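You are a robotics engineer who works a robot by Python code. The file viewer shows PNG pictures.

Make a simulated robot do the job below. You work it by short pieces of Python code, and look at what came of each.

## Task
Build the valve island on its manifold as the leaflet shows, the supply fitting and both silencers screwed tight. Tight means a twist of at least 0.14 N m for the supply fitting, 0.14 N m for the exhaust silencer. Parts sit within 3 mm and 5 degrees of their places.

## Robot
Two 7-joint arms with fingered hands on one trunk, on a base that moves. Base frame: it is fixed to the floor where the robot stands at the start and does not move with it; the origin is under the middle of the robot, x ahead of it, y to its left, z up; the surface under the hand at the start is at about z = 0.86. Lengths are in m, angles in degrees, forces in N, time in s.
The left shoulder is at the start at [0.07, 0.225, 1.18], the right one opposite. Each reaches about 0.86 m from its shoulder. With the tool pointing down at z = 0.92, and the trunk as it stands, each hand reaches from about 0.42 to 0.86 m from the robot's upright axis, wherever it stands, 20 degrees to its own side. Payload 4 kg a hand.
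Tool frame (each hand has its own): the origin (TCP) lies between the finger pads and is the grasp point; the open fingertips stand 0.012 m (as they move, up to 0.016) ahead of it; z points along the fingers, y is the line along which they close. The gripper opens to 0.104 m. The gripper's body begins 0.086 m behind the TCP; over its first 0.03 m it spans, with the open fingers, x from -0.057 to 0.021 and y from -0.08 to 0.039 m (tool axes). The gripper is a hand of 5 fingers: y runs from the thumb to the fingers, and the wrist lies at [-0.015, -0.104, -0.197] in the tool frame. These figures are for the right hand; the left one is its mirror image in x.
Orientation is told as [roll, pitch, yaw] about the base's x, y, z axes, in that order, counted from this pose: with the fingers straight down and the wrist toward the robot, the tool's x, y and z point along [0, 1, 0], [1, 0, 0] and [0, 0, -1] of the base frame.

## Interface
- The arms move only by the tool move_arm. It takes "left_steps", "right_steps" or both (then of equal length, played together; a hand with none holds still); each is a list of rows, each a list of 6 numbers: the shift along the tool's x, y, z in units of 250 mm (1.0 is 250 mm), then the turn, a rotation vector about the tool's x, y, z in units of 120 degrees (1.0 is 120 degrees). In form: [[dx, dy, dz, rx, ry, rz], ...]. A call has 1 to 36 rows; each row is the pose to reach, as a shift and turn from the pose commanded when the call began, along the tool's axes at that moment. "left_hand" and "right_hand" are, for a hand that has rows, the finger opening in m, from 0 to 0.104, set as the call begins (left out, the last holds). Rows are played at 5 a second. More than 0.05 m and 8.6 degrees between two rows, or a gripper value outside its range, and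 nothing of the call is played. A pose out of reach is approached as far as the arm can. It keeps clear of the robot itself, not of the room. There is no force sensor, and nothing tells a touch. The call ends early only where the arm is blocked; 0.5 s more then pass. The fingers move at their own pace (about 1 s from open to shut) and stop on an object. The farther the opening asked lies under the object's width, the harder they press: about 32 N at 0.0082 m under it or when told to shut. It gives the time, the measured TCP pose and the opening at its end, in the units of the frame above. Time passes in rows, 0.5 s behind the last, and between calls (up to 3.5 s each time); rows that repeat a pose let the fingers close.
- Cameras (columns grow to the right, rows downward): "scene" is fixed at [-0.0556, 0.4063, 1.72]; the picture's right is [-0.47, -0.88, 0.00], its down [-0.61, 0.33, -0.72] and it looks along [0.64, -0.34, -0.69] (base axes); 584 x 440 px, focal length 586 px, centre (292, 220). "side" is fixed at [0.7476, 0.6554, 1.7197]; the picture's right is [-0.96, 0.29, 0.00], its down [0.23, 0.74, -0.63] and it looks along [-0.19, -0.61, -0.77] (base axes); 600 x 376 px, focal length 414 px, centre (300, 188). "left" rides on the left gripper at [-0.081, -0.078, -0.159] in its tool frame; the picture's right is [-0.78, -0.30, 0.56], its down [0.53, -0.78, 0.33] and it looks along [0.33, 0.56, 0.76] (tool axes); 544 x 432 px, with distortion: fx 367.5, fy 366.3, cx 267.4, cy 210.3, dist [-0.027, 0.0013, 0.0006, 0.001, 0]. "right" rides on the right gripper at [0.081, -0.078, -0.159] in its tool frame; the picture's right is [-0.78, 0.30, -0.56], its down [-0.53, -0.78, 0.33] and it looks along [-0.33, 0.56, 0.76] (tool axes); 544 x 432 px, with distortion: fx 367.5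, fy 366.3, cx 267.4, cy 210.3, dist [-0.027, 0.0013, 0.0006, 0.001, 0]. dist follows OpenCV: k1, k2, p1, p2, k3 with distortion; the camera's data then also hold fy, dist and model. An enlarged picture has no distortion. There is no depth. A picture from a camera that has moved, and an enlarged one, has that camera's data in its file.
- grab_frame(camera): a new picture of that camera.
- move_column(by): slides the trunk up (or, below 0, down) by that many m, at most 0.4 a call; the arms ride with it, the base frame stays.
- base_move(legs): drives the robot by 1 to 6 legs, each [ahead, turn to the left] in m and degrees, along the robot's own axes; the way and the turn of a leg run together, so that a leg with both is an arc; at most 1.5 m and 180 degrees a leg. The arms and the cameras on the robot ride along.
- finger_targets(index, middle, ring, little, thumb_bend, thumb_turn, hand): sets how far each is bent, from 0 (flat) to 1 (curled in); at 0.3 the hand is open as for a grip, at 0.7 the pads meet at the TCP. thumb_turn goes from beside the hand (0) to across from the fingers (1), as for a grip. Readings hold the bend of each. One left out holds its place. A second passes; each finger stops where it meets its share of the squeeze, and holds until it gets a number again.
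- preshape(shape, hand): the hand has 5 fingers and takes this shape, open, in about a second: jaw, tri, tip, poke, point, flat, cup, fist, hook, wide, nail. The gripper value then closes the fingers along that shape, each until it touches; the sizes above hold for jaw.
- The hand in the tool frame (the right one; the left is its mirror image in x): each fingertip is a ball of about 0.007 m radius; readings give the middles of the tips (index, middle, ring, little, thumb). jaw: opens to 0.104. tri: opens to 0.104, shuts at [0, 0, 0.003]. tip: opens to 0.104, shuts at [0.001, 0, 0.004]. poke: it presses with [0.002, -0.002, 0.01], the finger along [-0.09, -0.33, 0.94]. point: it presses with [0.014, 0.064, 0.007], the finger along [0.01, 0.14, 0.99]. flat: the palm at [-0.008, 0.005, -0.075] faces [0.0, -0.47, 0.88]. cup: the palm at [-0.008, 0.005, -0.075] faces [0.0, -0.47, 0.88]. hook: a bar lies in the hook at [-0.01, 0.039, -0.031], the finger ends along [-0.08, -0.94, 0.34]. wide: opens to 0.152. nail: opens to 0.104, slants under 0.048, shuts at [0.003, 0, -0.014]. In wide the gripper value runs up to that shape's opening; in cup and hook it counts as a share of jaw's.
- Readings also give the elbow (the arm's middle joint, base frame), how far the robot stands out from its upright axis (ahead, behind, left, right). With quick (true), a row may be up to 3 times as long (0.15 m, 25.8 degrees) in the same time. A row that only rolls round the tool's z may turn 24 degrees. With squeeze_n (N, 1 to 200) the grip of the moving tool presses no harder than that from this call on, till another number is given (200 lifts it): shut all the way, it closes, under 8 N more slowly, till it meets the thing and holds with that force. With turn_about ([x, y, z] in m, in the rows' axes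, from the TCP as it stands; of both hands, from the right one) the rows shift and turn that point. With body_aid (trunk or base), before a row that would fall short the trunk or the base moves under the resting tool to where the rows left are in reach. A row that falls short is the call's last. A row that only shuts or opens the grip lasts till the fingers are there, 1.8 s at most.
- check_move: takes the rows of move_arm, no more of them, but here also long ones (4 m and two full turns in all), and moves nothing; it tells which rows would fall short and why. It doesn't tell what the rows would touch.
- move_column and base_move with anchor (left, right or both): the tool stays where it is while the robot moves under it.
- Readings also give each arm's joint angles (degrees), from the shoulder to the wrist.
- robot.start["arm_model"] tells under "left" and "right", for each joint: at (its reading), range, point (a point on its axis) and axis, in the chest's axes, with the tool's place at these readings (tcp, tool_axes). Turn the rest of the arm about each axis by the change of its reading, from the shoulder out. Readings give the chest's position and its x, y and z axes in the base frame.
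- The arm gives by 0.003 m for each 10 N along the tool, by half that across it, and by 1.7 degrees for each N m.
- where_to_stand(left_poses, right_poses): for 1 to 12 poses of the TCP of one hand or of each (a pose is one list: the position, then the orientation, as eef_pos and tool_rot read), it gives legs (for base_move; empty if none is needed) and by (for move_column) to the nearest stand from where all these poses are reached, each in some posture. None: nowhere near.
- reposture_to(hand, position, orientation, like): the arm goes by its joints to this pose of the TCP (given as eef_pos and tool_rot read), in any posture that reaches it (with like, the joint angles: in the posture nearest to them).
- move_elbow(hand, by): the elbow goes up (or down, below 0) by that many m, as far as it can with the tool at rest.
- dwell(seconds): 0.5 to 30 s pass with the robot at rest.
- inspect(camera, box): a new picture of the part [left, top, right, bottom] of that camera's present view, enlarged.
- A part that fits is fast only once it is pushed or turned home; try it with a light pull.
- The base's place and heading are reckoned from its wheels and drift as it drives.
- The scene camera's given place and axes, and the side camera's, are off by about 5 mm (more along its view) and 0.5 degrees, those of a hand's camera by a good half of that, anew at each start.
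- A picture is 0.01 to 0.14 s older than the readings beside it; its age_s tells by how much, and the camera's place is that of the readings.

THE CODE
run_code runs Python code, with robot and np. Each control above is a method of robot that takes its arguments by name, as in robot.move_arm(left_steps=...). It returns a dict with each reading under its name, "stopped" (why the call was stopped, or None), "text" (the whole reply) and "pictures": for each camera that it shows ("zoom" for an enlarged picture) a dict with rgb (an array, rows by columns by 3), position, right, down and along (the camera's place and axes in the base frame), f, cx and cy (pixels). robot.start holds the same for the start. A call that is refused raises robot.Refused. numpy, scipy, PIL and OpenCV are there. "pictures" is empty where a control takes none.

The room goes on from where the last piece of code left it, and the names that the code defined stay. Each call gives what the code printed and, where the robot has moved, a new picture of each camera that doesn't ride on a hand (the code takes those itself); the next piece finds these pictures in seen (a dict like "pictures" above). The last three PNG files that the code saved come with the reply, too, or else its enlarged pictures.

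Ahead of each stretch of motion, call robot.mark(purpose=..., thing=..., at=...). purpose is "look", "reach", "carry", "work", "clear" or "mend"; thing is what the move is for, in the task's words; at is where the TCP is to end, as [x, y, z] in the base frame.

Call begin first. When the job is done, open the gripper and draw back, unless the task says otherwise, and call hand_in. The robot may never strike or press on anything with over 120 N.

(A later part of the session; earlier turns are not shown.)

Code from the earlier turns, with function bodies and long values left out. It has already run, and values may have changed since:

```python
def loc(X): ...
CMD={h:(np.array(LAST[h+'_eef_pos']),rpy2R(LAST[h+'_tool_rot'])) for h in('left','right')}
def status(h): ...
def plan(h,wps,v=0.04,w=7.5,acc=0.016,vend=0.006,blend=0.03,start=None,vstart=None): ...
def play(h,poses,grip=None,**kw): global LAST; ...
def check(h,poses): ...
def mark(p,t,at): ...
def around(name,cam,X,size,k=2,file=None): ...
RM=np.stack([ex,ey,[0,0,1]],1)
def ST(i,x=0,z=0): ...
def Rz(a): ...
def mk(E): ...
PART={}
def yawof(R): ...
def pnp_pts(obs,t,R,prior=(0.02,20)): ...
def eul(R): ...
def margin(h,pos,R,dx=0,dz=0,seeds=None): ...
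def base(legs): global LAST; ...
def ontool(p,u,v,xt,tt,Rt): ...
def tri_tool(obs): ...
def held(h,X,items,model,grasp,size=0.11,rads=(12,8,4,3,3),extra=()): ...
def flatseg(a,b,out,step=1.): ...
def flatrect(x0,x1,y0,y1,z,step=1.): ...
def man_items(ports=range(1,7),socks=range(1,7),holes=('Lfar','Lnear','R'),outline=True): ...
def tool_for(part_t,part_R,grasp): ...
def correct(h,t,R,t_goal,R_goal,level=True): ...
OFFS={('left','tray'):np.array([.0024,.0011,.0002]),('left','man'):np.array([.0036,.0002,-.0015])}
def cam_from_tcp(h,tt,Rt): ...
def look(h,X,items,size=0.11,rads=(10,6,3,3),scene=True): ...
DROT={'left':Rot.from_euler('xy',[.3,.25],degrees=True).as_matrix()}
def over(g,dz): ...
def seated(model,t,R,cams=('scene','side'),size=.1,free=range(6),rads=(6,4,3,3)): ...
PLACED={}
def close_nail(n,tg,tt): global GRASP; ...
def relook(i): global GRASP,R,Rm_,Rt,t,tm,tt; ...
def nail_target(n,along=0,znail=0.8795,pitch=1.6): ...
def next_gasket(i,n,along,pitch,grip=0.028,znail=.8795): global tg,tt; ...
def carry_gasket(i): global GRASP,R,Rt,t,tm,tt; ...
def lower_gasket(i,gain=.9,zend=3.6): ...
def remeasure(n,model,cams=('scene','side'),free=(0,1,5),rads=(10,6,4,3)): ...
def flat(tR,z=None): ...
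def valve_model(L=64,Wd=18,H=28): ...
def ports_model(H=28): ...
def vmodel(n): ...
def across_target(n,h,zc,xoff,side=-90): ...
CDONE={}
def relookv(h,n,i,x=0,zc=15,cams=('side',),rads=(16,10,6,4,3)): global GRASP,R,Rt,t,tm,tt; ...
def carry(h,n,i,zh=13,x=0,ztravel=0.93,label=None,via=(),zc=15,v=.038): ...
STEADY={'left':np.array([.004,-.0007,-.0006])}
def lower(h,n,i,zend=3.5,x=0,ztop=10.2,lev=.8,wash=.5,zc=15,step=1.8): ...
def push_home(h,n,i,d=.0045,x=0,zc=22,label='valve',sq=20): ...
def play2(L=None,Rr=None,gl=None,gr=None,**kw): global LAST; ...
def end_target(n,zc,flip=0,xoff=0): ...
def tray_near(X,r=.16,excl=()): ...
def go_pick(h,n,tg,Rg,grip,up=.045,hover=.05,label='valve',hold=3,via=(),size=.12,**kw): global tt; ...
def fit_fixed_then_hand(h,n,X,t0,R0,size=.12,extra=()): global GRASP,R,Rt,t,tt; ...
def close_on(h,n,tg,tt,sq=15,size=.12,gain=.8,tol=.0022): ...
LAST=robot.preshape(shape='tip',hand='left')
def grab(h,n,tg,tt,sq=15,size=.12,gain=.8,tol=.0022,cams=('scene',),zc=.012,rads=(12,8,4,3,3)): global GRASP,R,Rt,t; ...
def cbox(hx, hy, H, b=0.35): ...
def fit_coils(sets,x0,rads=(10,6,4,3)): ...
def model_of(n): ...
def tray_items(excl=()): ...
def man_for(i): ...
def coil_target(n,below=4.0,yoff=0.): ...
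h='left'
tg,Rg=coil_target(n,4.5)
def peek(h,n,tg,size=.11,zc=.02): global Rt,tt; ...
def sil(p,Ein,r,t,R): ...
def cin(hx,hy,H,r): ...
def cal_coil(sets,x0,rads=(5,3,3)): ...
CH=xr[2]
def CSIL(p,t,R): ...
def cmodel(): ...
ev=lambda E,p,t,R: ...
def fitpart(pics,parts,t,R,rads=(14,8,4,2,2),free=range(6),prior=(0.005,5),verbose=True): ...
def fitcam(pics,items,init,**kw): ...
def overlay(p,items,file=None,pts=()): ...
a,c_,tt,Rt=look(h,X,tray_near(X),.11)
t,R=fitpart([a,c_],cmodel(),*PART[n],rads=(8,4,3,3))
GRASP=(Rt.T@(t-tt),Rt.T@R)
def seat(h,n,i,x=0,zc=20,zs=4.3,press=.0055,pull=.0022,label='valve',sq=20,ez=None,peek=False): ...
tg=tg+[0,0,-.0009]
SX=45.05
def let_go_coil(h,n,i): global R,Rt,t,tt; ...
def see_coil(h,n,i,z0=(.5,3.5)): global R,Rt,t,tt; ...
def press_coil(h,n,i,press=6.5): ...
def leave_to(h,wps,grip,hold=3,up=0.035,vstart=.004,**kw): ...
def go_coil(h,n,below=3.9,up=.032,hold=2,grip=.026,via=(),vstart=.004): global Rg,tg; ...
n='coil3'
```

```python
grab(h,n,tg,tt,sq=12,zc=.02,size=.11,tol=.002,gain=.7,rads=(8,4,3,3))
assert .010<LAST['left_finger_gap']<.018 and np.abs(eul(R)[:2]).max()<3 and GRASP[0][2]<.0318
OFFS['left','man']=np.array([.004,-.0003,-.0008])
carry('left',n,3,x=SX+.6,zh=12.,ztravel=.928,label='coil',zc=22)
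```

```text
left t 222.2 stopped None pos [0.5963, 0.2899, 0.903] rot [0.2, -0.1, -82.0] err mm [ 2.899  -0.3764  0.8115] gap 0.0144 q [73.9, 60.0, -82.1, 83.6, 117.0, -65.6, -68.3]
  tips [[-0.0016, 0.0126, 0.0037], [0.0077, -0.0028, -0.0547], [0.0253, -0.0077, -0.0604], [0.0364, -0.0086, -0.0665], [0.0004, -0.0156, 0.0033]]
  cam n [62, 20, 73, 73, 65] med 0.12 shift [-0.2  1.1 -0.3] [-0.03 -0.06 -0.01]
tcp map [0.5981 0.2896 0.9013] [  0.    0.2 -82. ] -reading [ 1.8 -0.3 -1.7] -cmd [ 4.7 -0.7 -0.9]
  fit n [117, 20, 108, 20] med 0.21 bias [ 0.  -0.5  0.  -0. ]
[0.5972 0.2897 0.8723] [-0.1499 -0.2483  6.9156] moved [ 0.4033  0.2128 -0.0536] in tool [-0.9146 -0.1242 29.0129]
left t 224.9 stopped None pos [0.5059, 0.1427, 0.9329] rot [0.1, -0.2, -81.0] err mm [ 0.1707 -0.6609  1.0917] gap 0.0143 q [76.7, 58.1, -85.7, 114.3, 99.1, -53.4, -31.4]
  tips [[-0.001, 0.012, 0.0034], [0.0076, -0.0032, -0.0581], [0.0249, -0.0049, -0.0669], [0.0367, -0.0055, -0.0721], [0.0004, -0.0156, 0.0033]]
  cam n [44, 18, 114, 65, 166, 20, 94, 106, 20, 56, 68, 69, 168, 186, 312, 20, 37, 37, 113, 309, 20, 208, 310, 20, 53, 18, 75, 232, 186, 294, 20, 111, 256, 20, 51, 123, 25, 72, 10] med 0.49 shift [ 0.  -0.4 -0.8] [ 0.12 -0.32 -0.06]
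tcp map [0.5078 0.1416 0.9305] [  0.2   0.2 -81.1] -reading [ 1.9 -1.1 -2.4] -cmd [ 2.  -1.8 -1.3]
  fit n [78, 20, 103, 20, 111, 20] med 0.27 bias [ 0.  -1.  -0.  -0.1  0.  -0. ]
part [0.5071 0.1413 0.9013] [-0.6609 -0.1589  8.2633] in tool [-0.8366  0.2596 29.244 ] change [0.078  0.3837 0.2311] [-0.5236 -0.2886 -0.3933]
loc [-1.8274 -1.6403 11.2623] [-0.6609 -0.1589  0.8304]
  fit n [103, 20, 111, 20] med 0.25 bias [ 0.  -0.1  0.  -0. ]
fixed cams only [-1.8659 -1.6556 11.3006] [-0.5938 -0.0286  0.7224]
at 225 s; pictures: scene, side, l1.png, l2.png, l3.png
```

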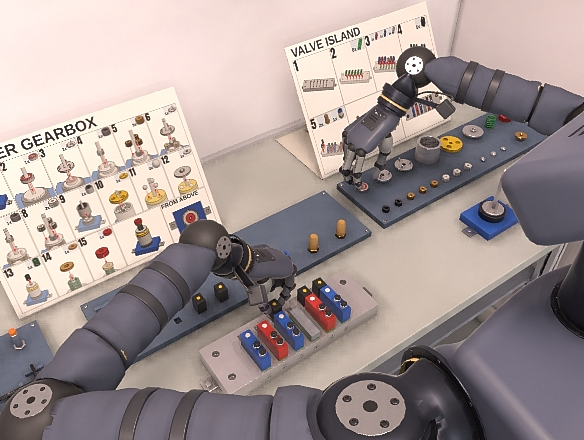

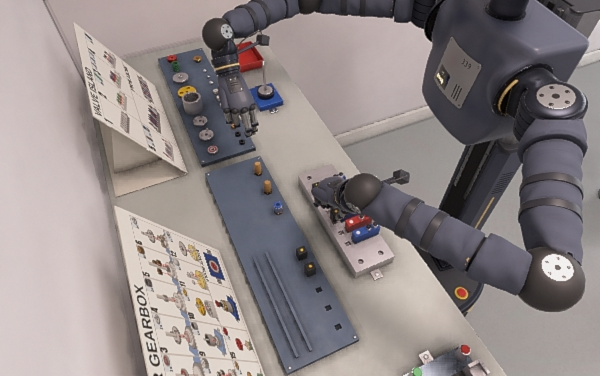

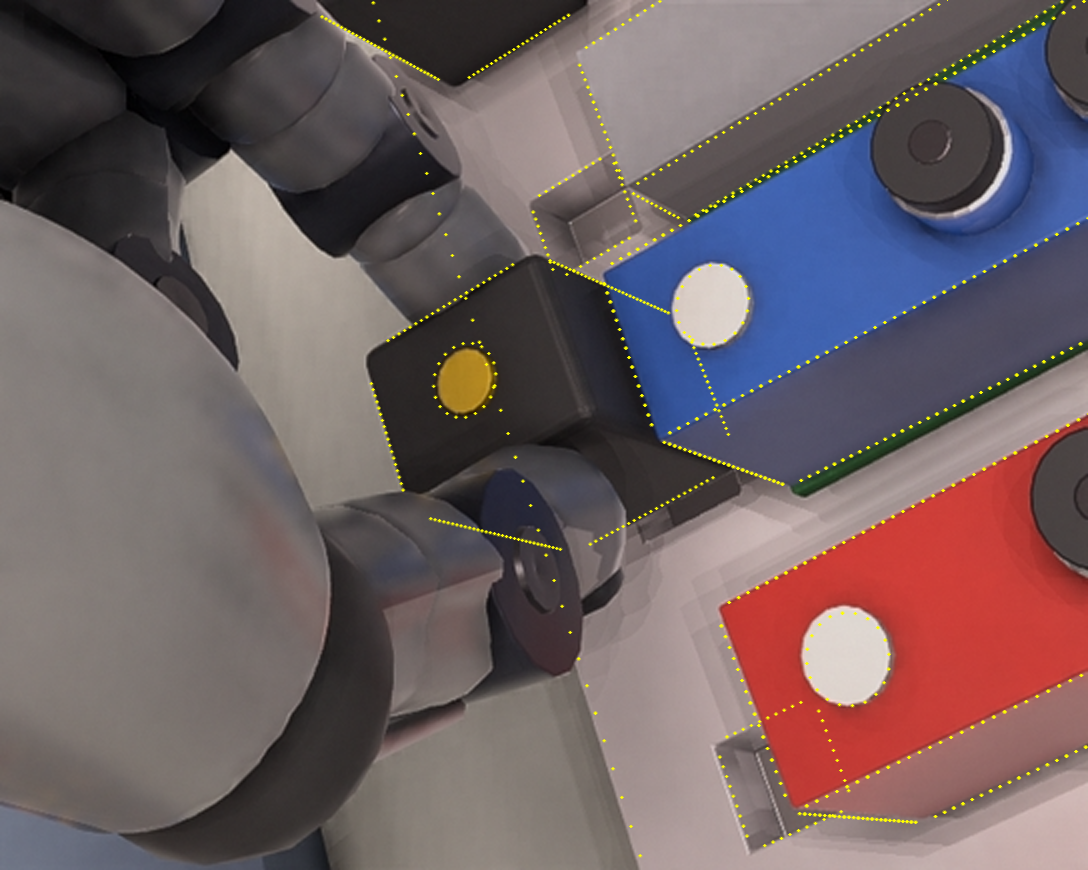

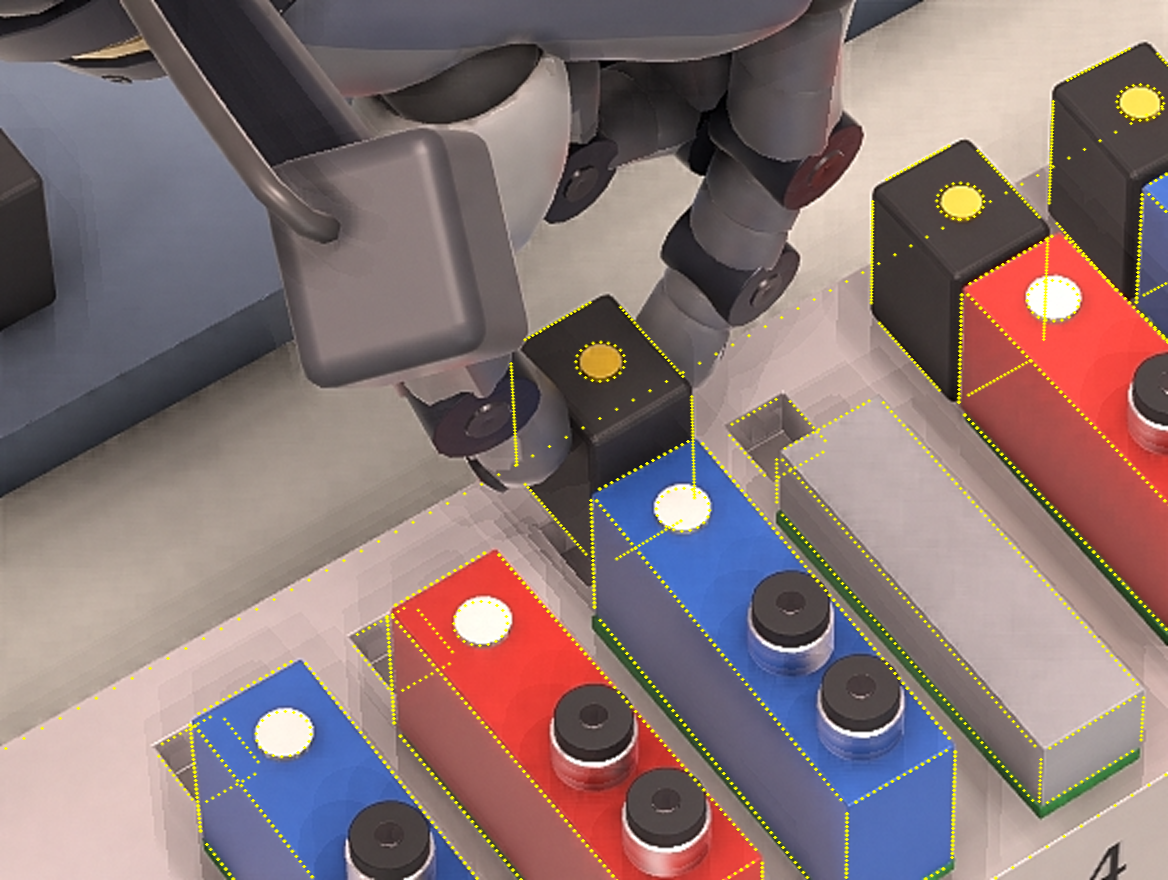

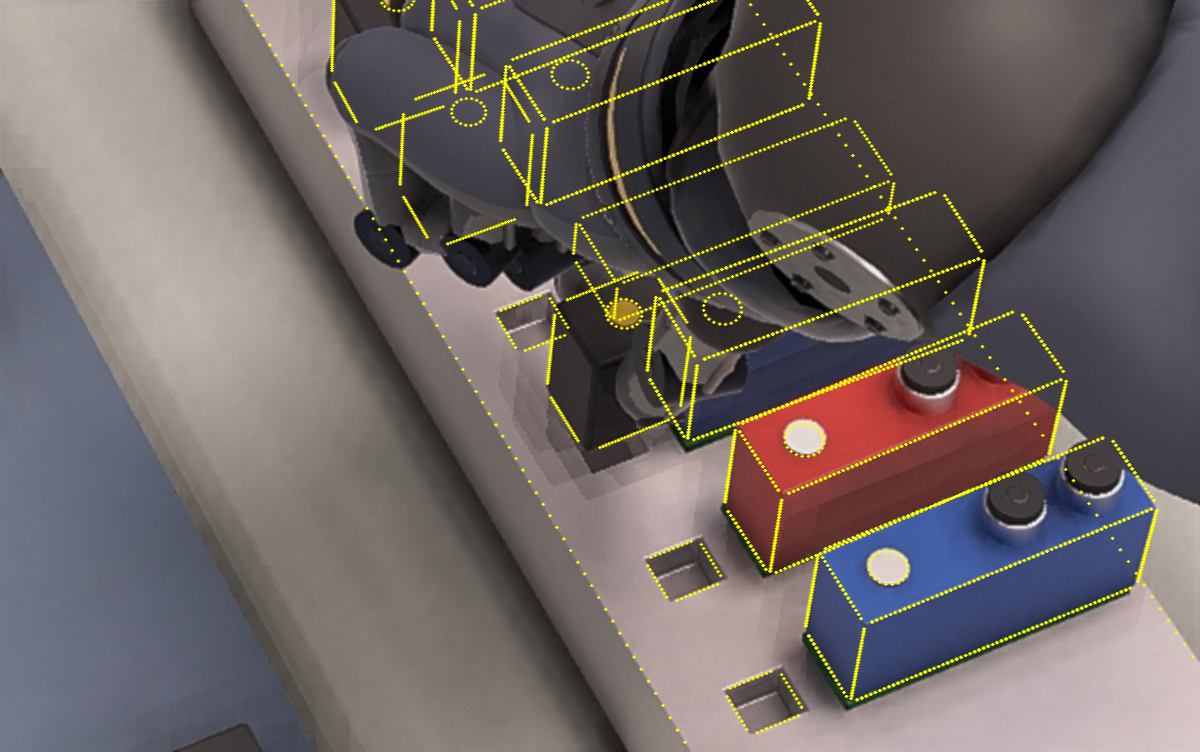

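```python
lower('left',n,3,zend=3.0,x=SX,wash=.55,zc=22,ztop=9.8,lev=.7,step=2.)
if loc(t)[2]<4.6: seat(h,n,3,x=SX,zc=22,zs=0.4,press=.005,pull=.002,label='coil',sq=18)
```

```text
left t 226.4 stopped None pos [0.5072, 0.1444, 0.9239] rot [-0.4, 0.5, -81.9] err mm [1.566  0.29   0.3552] gap 0.0143 q [76.1, 57.5, -85.9, 113.1, 99.5, -54.0, -33.2]
  tips [[-0.001, 0.013, 0.0047], [0.0076, -0.0032, -0.0581], [0.0249, -0.0049, -0.0669], [0.0367, -0.0055, -0.0721], [0.0004, -0.0156, 0.0033]]
  cam n [47, 15, 109, 68, 160, 20, 94, 117, 20, 52, 70, 64, 129, 208, 312, 20, 15, 15, 117, 278, 20, 208, 311, 20, 41, 74, 250, 186, 295, 20, 77, 227, 20, 82, 151, 11, 51] med 0.55 shift [-0.3  0.2  1.5] [ 0.06 -0.24 -0.11]
tcp map [0.5088 0.1439 0.9236] [ -0.4   0.9 -82. ] -reading [ 1.6 -0.5 -0.3] -cmd [ 3.2 -0.3  0. ]
  fit n [88, 20, 93, 20, 113, 20] med 0.3 bias [-0.  -1.  -0.   0.   0.   0.1]
part [0.5077 0.1434 0.8942] [-0.8239  0.7955  7.1323] in tool [-0.948   0.7612 29.3258] change [-0.1113  0.5016  0.0818] [-0.8059 -0.3568  0.1887]
loc [-0.3354  0.3003  4.2356] [-0.8239  0.7955 -0.3006]
  fit n [93, 20, 111, 20] med 0.22 bias [-0.  -0.2  0.   0.1]
fixed cams only [-0.3039  0.3105  4.3125] [-0.6498  0.7444 -0.3435]
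pressed, err [2.066  0.19   5.2726]
left t 228.0 stopped None pos [0.5066, 0.1439, 0.9219] rot [-0.3, 0.4, -81.9] err mm [ 0.966  -0.21   -0.6274] gap 0.0128 q [75.6, 57.4, -85.9, 113.1, 99.0, -53.7, -33.1]
  tips [[-0.0007, 0.0124, 0.0043], [0.0078, -0.0025, -0.0588], [0.0245, -0.0047, -0.0659], [0.0367, -0.0055, -0.0721], [0.0005, -0.014, 0.0032]]
  cam n [41, 16, 113, 69, 163, 20, 94, 114, 20, 57, 62, 59, 121, 208, 312, 20, 12, 12, 117, 277, 20, 208, 311, 20, 34, 73, 249, 186, 296, 20, 68, 214, 13, 83, 152, 11, 44] med 0.56 shift [-0.1  0.  -0.8] [ 0.2  -0.11 -0.15]
tcp map [0.5083 0.1432 0.9197] [ -0.4   0.9 -82. ] -reading [ 1.7 -0.7 -2.2] -cmd [ 2.6 -0.9 -2.8]
  fit n [84, 20, 90, 20, 115, 20] med 0.31 bias [ 0.  -0.9  0.   0.1  0.   0. ]
part [0.5079 0.143  0.8903] [-0.3751  0.1471  4.6377] in tool [-0.2265  0.6069 29.3355] change [ 0.7215 -0.1542  0.0096] [0.3841 0.706  2.4453]
loc [-0.2351 -0.0704  0.3396] [-0.3751  0.1471 -2.7952]
  fit n [87, 20, 116, 20] med 0.2 bias [-0.  -0.1  0.   0. ]
fixed cams only [-0.1738 -0.0063  0.4633] [-0.104   0.0516 -2.7474]
at 228 s; pictures: scene, side, l1.png, l2.png, l3.png
```

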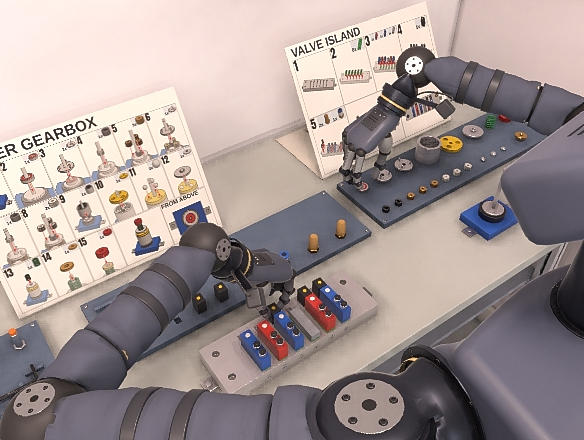

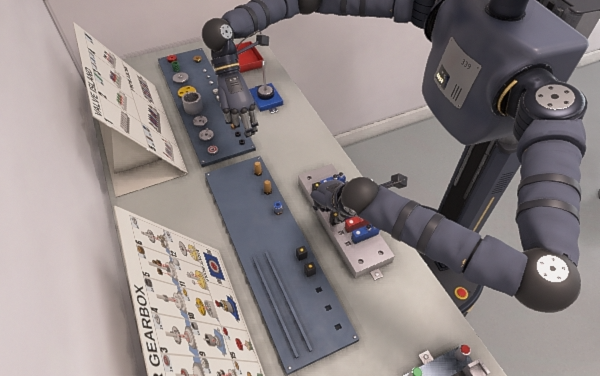

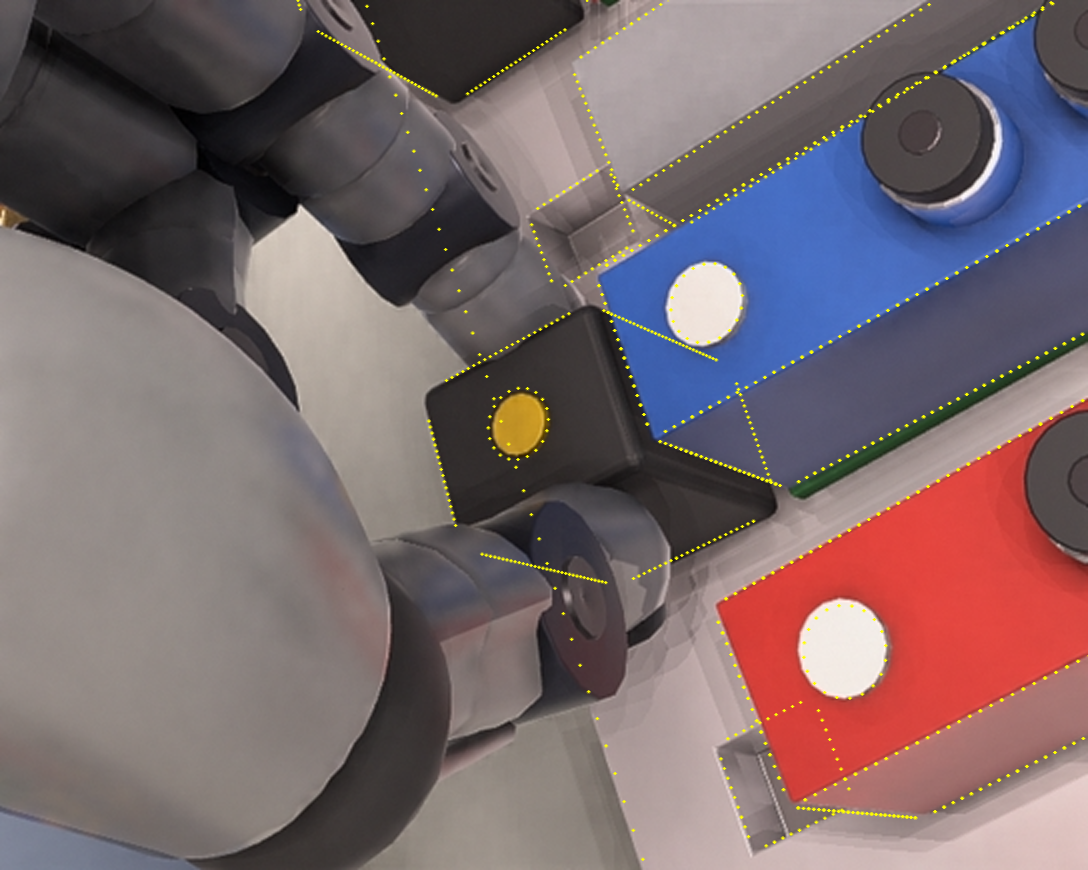

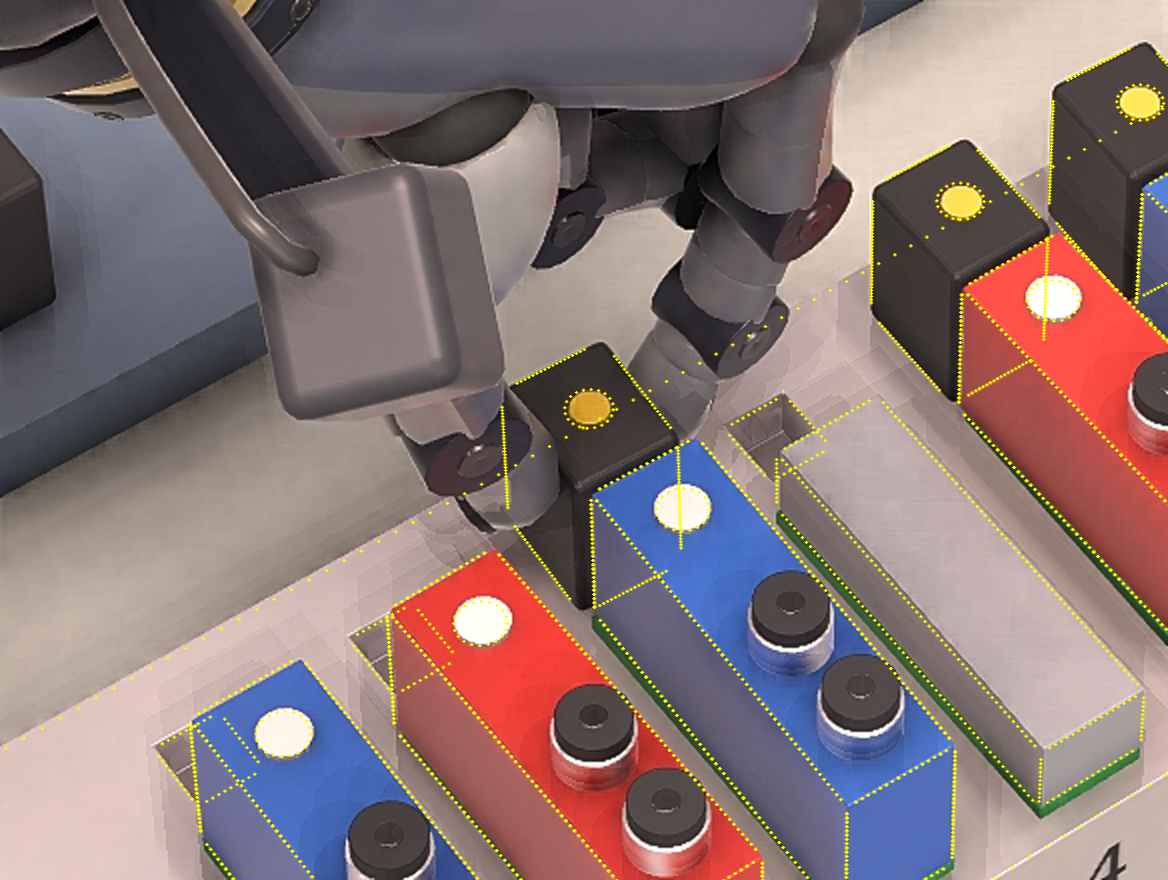

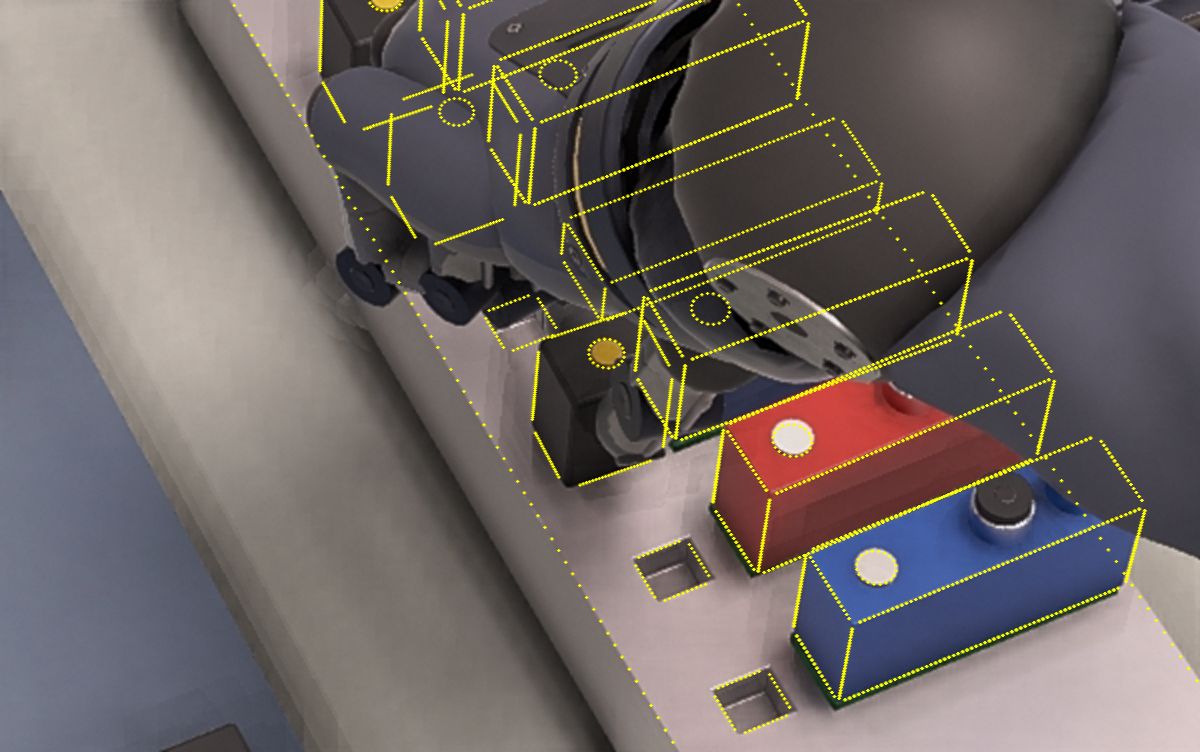

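```python
CDONE[3]=n; PLACED['C3']=flat((t,R)); OFFS['left','tray']=np.array([.0036,-.0003,-.0006])
n='coil4'; go_coil(h,n,below=3.9,hold=2,up=.03)
```

```text
fit n [139, 20, 111, 20] med 0.14 bias [0.  0.1 0.  0.3]
coil4 moved [-0.0235 -0.0105  0.    ] 7.59998065465978
left t 231.5 stopped None pos [0.6024, 0.2482, 0.904] rot [0.4, -0.3, -81.8] err mm [2.5669 2.6298 0.8146] gap 0.0252 q [72.5, 56.1, -80.5, 85.7, 113.1, -63.2, -62.3]
  tips [[-0.0001, 0.0196, 0.0042], [0.0091, -0.0035, -0.0463], [0.0254, -0.0069, -0.0564], [0.036, -0.0087, -0.0613], [0.0003, -0.021, 0.003]]
  cam n [128, 20, 66, 13, 118, 20, 66, 83] med 0.18 shift [-1.1 -0.4 -0. ] [ 0.05 -0.02 -0.12]
tcp map [0.6032 0.2468 0.9025] [  0.2   0.1 -81.9] -reading [ 0.8 -1.4 -1.5] -cmd [ 3.4  1.2 -0.7]
to go [ 0.1921 -1.4802  0.1158]
at 232 s; pictures: scene, side, l1.png, l2.png
```

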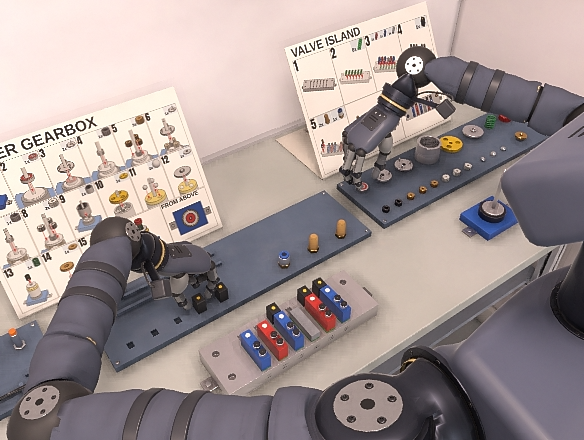

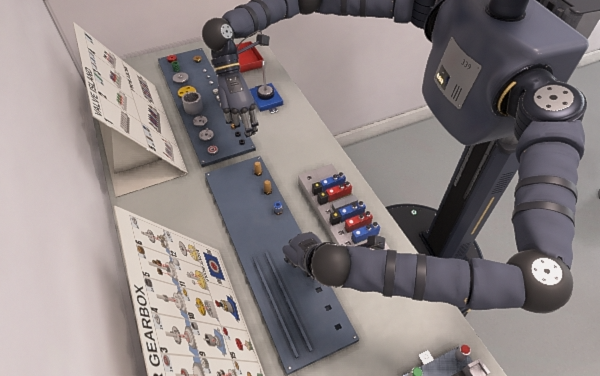

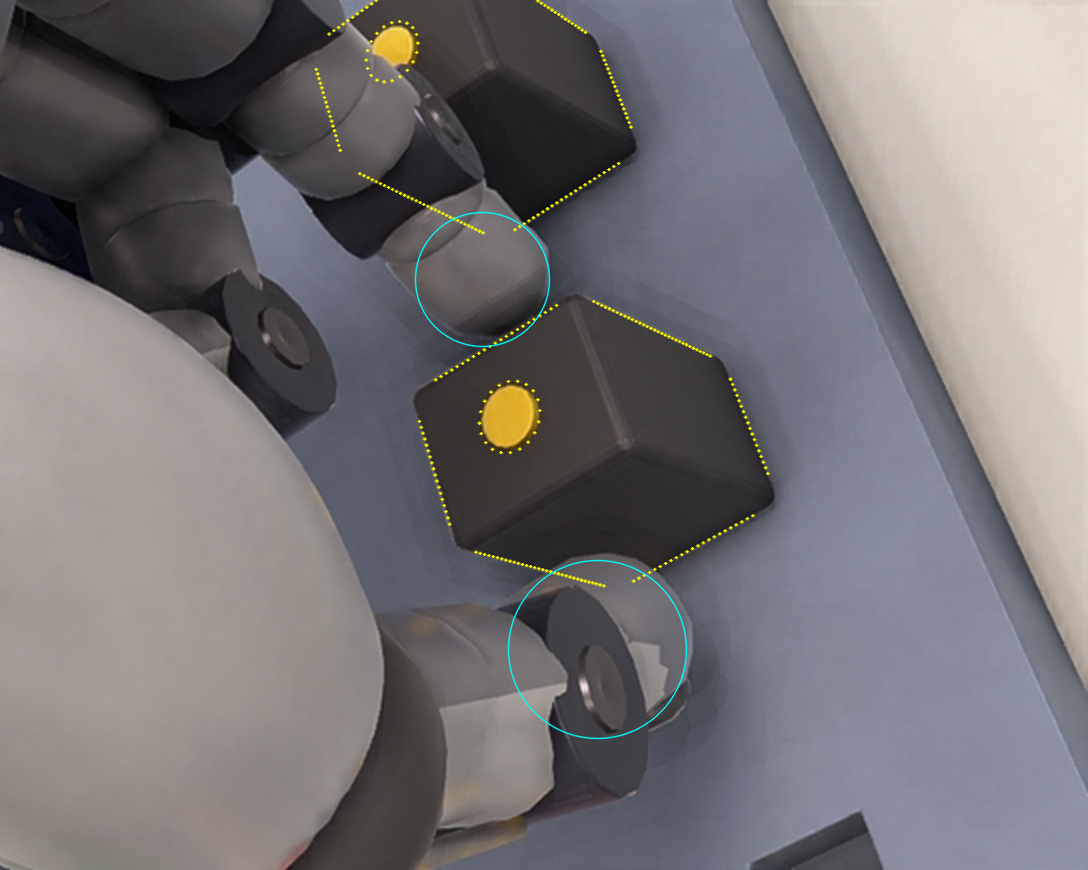

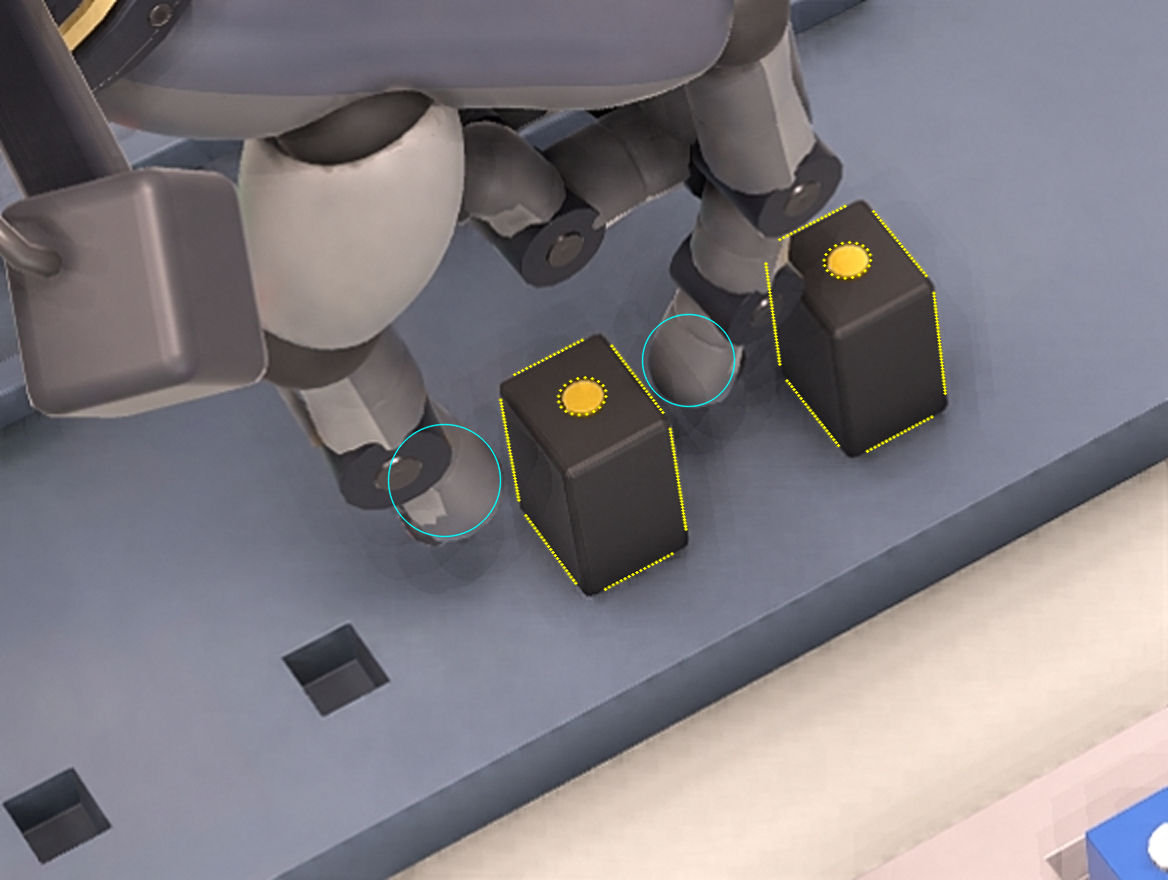

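```python
grab(h,n,tg,tt,sq=10,zc=.02,size=.11,tol=.002,gain=.7,rads=(8,4,3,3))
assert .010<LAST['left_finger_gap']<.018 and np.abs(eul(R)[:2]).max()<3 and GRASP[0][2]<.0318
OFFS['left','man']=np.array([.0028,-.0008,-.0008]); STEADY['left']=np.array([.0034,-.0005,-.0005])
carry('left',n,2,x=SX+.8,zh=12.2,ztravel=.928,label='coil',zc=22)
```

```text
left t 232.8 stopped None pos [0.6027, 0.2482, 0.9035] rot [0.4, -0.3, -81.8] err mm [2.8669 2.6298 0.3146] gap 0.0132 q [72.4, 56.1, -80.5, 85.6, 113.1, -63.1, -62.4]
  tips [[-0.0007, 0.0129, 0.004], [0.0088, -0.0029, -0.0513], [0.0249, -0.0076, -0.0608], [0.0355, -0.008, -0.066], [-0.0003, -0.0149, 0.0026]]
  cam n [60, 20, 64, 81] med 0.13 shift [-0.6 -0.5 -0.3] [0.04 0.01 0.01]
tcp map [0.6037 0.2466 0.9017] [  0.2   0.1 -81.8] -reading [ 1.  -1.6 -1.8] -cmd [ 3.9  1.  -1.5]
  fit n [116, 20, 107, 20] med 0.35 bias [ 0.  -0.7  0.  -0.1]
[0.6023 0.2453 0.8731] [-3.97    0.2067  7.4052] moved [-0.3998  0.3962  0.7263] in tool [-1.6759  1.112  28.6466]
Traceback (most recent call last):
  File "code121", line 3, in <module>
    assert .010<LAST['left_finger_gap']<.018 and np.abs(eul(R)[:2]).max()<3 and GRASP[0][2]<.0318
           ^^^^^^^^^^^^^^^^^^^^^^^^^^^^^^^^^^^^^^^^^^^^^^^^^^^^^^^^^^^^^^^^^^^^^^^^^^^^^^^^^^^^^^
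AssertionError
at 233 s; pictures: scene, side, l1.png, l2.png
```

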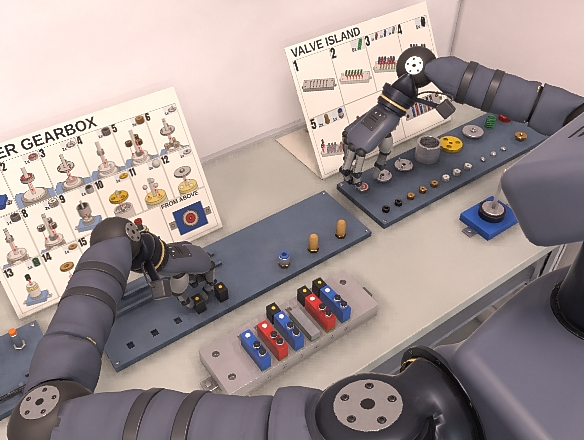

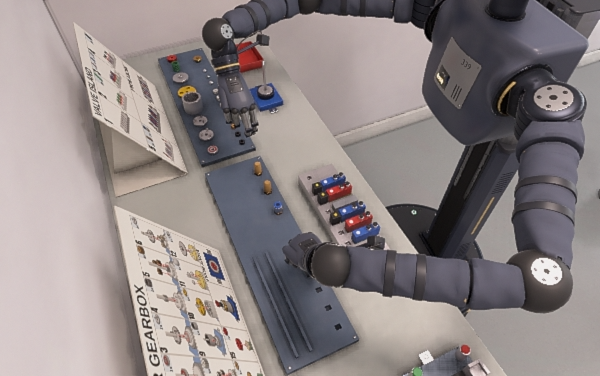

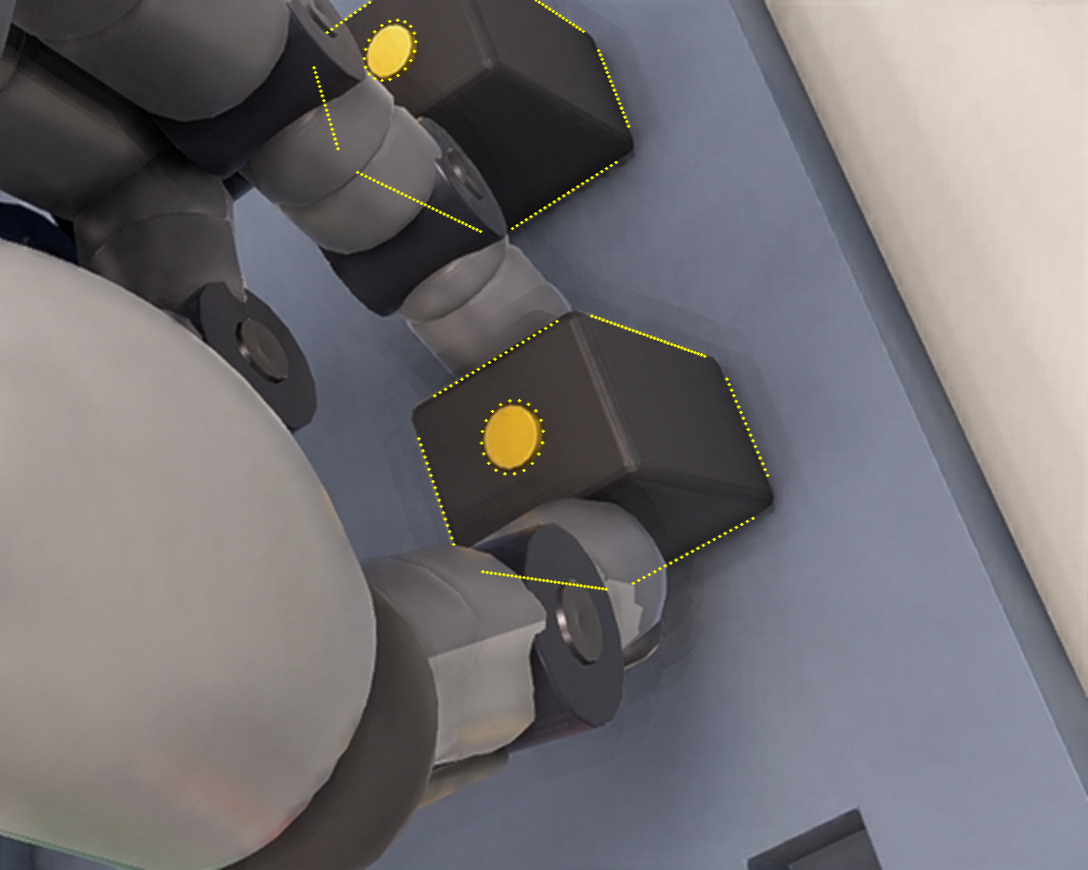

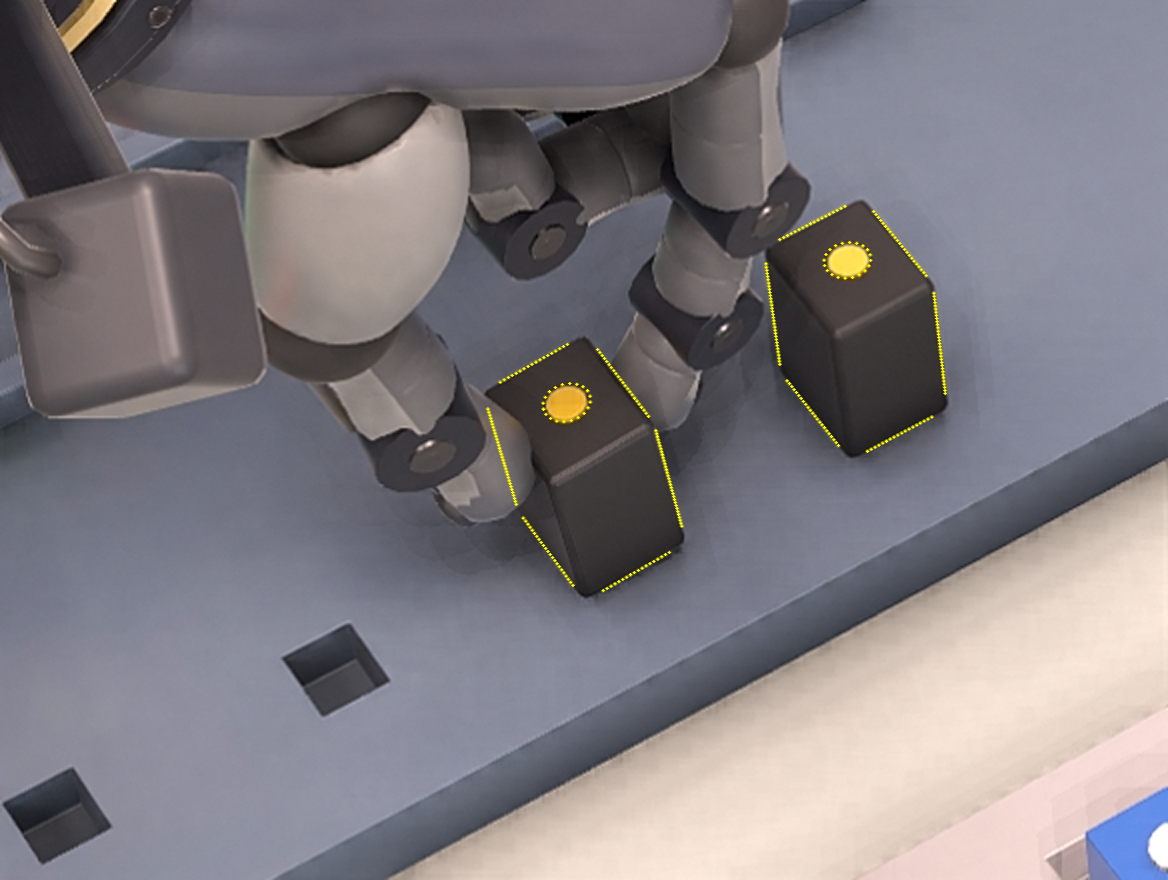

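```python
OFFS['left','man']=np.array([.0028,-.0008,-.0008]); STEADY['left']=np.array([.0034,-.0005,-.0005])
GRASP=(np.array([-.0015,-.0003,.0292]),Rt.T@Rz(7.4))
p0,Rc=CMD[h]; p1=p0+RM@np.array([0,-.0021,.0])
tg2,Rg2=tool_for(ST(2,SX+.8,12.5),RM,GRASP); Rg2=DROT[h].T@Rg2; g=tg2-OFFS[h,'man']
mark('carry','coil',tool_for(ST(2,SX,3),RM,GRASP)[0])
ps=[(p1,Rc)]+plan(h,[(p1+[0,0,.055],Rc),(g+[0,0,.035],Rg2),(g,Rg2)],v=.038,vend=.002,acc=.012,vstart=.002,blend=.022,start=(p1,Rc))
c=check(h,ps); assert c.startswith('every row'),c
play(h,ps); status(h); relookv(h,n,2,SX,22)
```

```text
left t 235.4 stopped None pos [0.5053, 0.1781, 0.9332] rot [0.6, -0.2, -81.3] err mm [2.056  1.4763 0.6955] gap 0.0133 q [78.2, 63.3, -85.7, 114.1, 104.0, -55.0, -38.1]
  tips [[-0.0009, 0.0121, 0.0026], [0.0077, -0.0014, -0.0589], [0.0248, -0.0049, -0.0648], [0.0371, -0.0062, -0.0715], [-0.0003, -0.0149, 0.0026]]
  cam n [29, 17, 59, 113, 20, 86, 113, 13, 115, 161, 20, 67, 20, 41, 39, 64, 10, 191, 307, 20, 102, 128, 20, 183, 281, 20, 65, 20, 16, 91, 213, 185, 295, 20, 71, 233, 20, 174, 271, 20, 78, 142, 12, 57, 37, 20] med 0.57 shift [ 0.5 -0.5  0.5] [-0.05 -0.26 -0.21]
tcp map [0.5075 0.1769 0.9321] [  0.6   0.  -81.5] -reading [ 2.2 -1.2 -1.1] -cmd [ 4.3  0.2 -0.4]
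  fit n [105, 20, 103, 20, 100, 20] med 0.31 bias [-0.  -1.  -0.  -0.1  0.  -0. ]
part [0.5066 0.176  0.9033] [-2.6948 -0.3379  7.45  ] in tool [-1.4038  0.7422 28.7685] change [ 0.0962  1.0422 -0.4315] [-2.681  -0.1575  0.2149]
loc [ 2.7503 -0.2119 13.2941] [-2.6948 -0.3379  0.0171]
  fit n [103, 20, 98, 20] med 0.18 bias [-0.  -0.2  0.  -0. ]
fixed cams only [ 2.7601 -0.1884 13.483 ] [-2.6399 -0.2047  0.1732]
at 235 s; pictures: scene, side, l1.png, l2.png, l3.png
```

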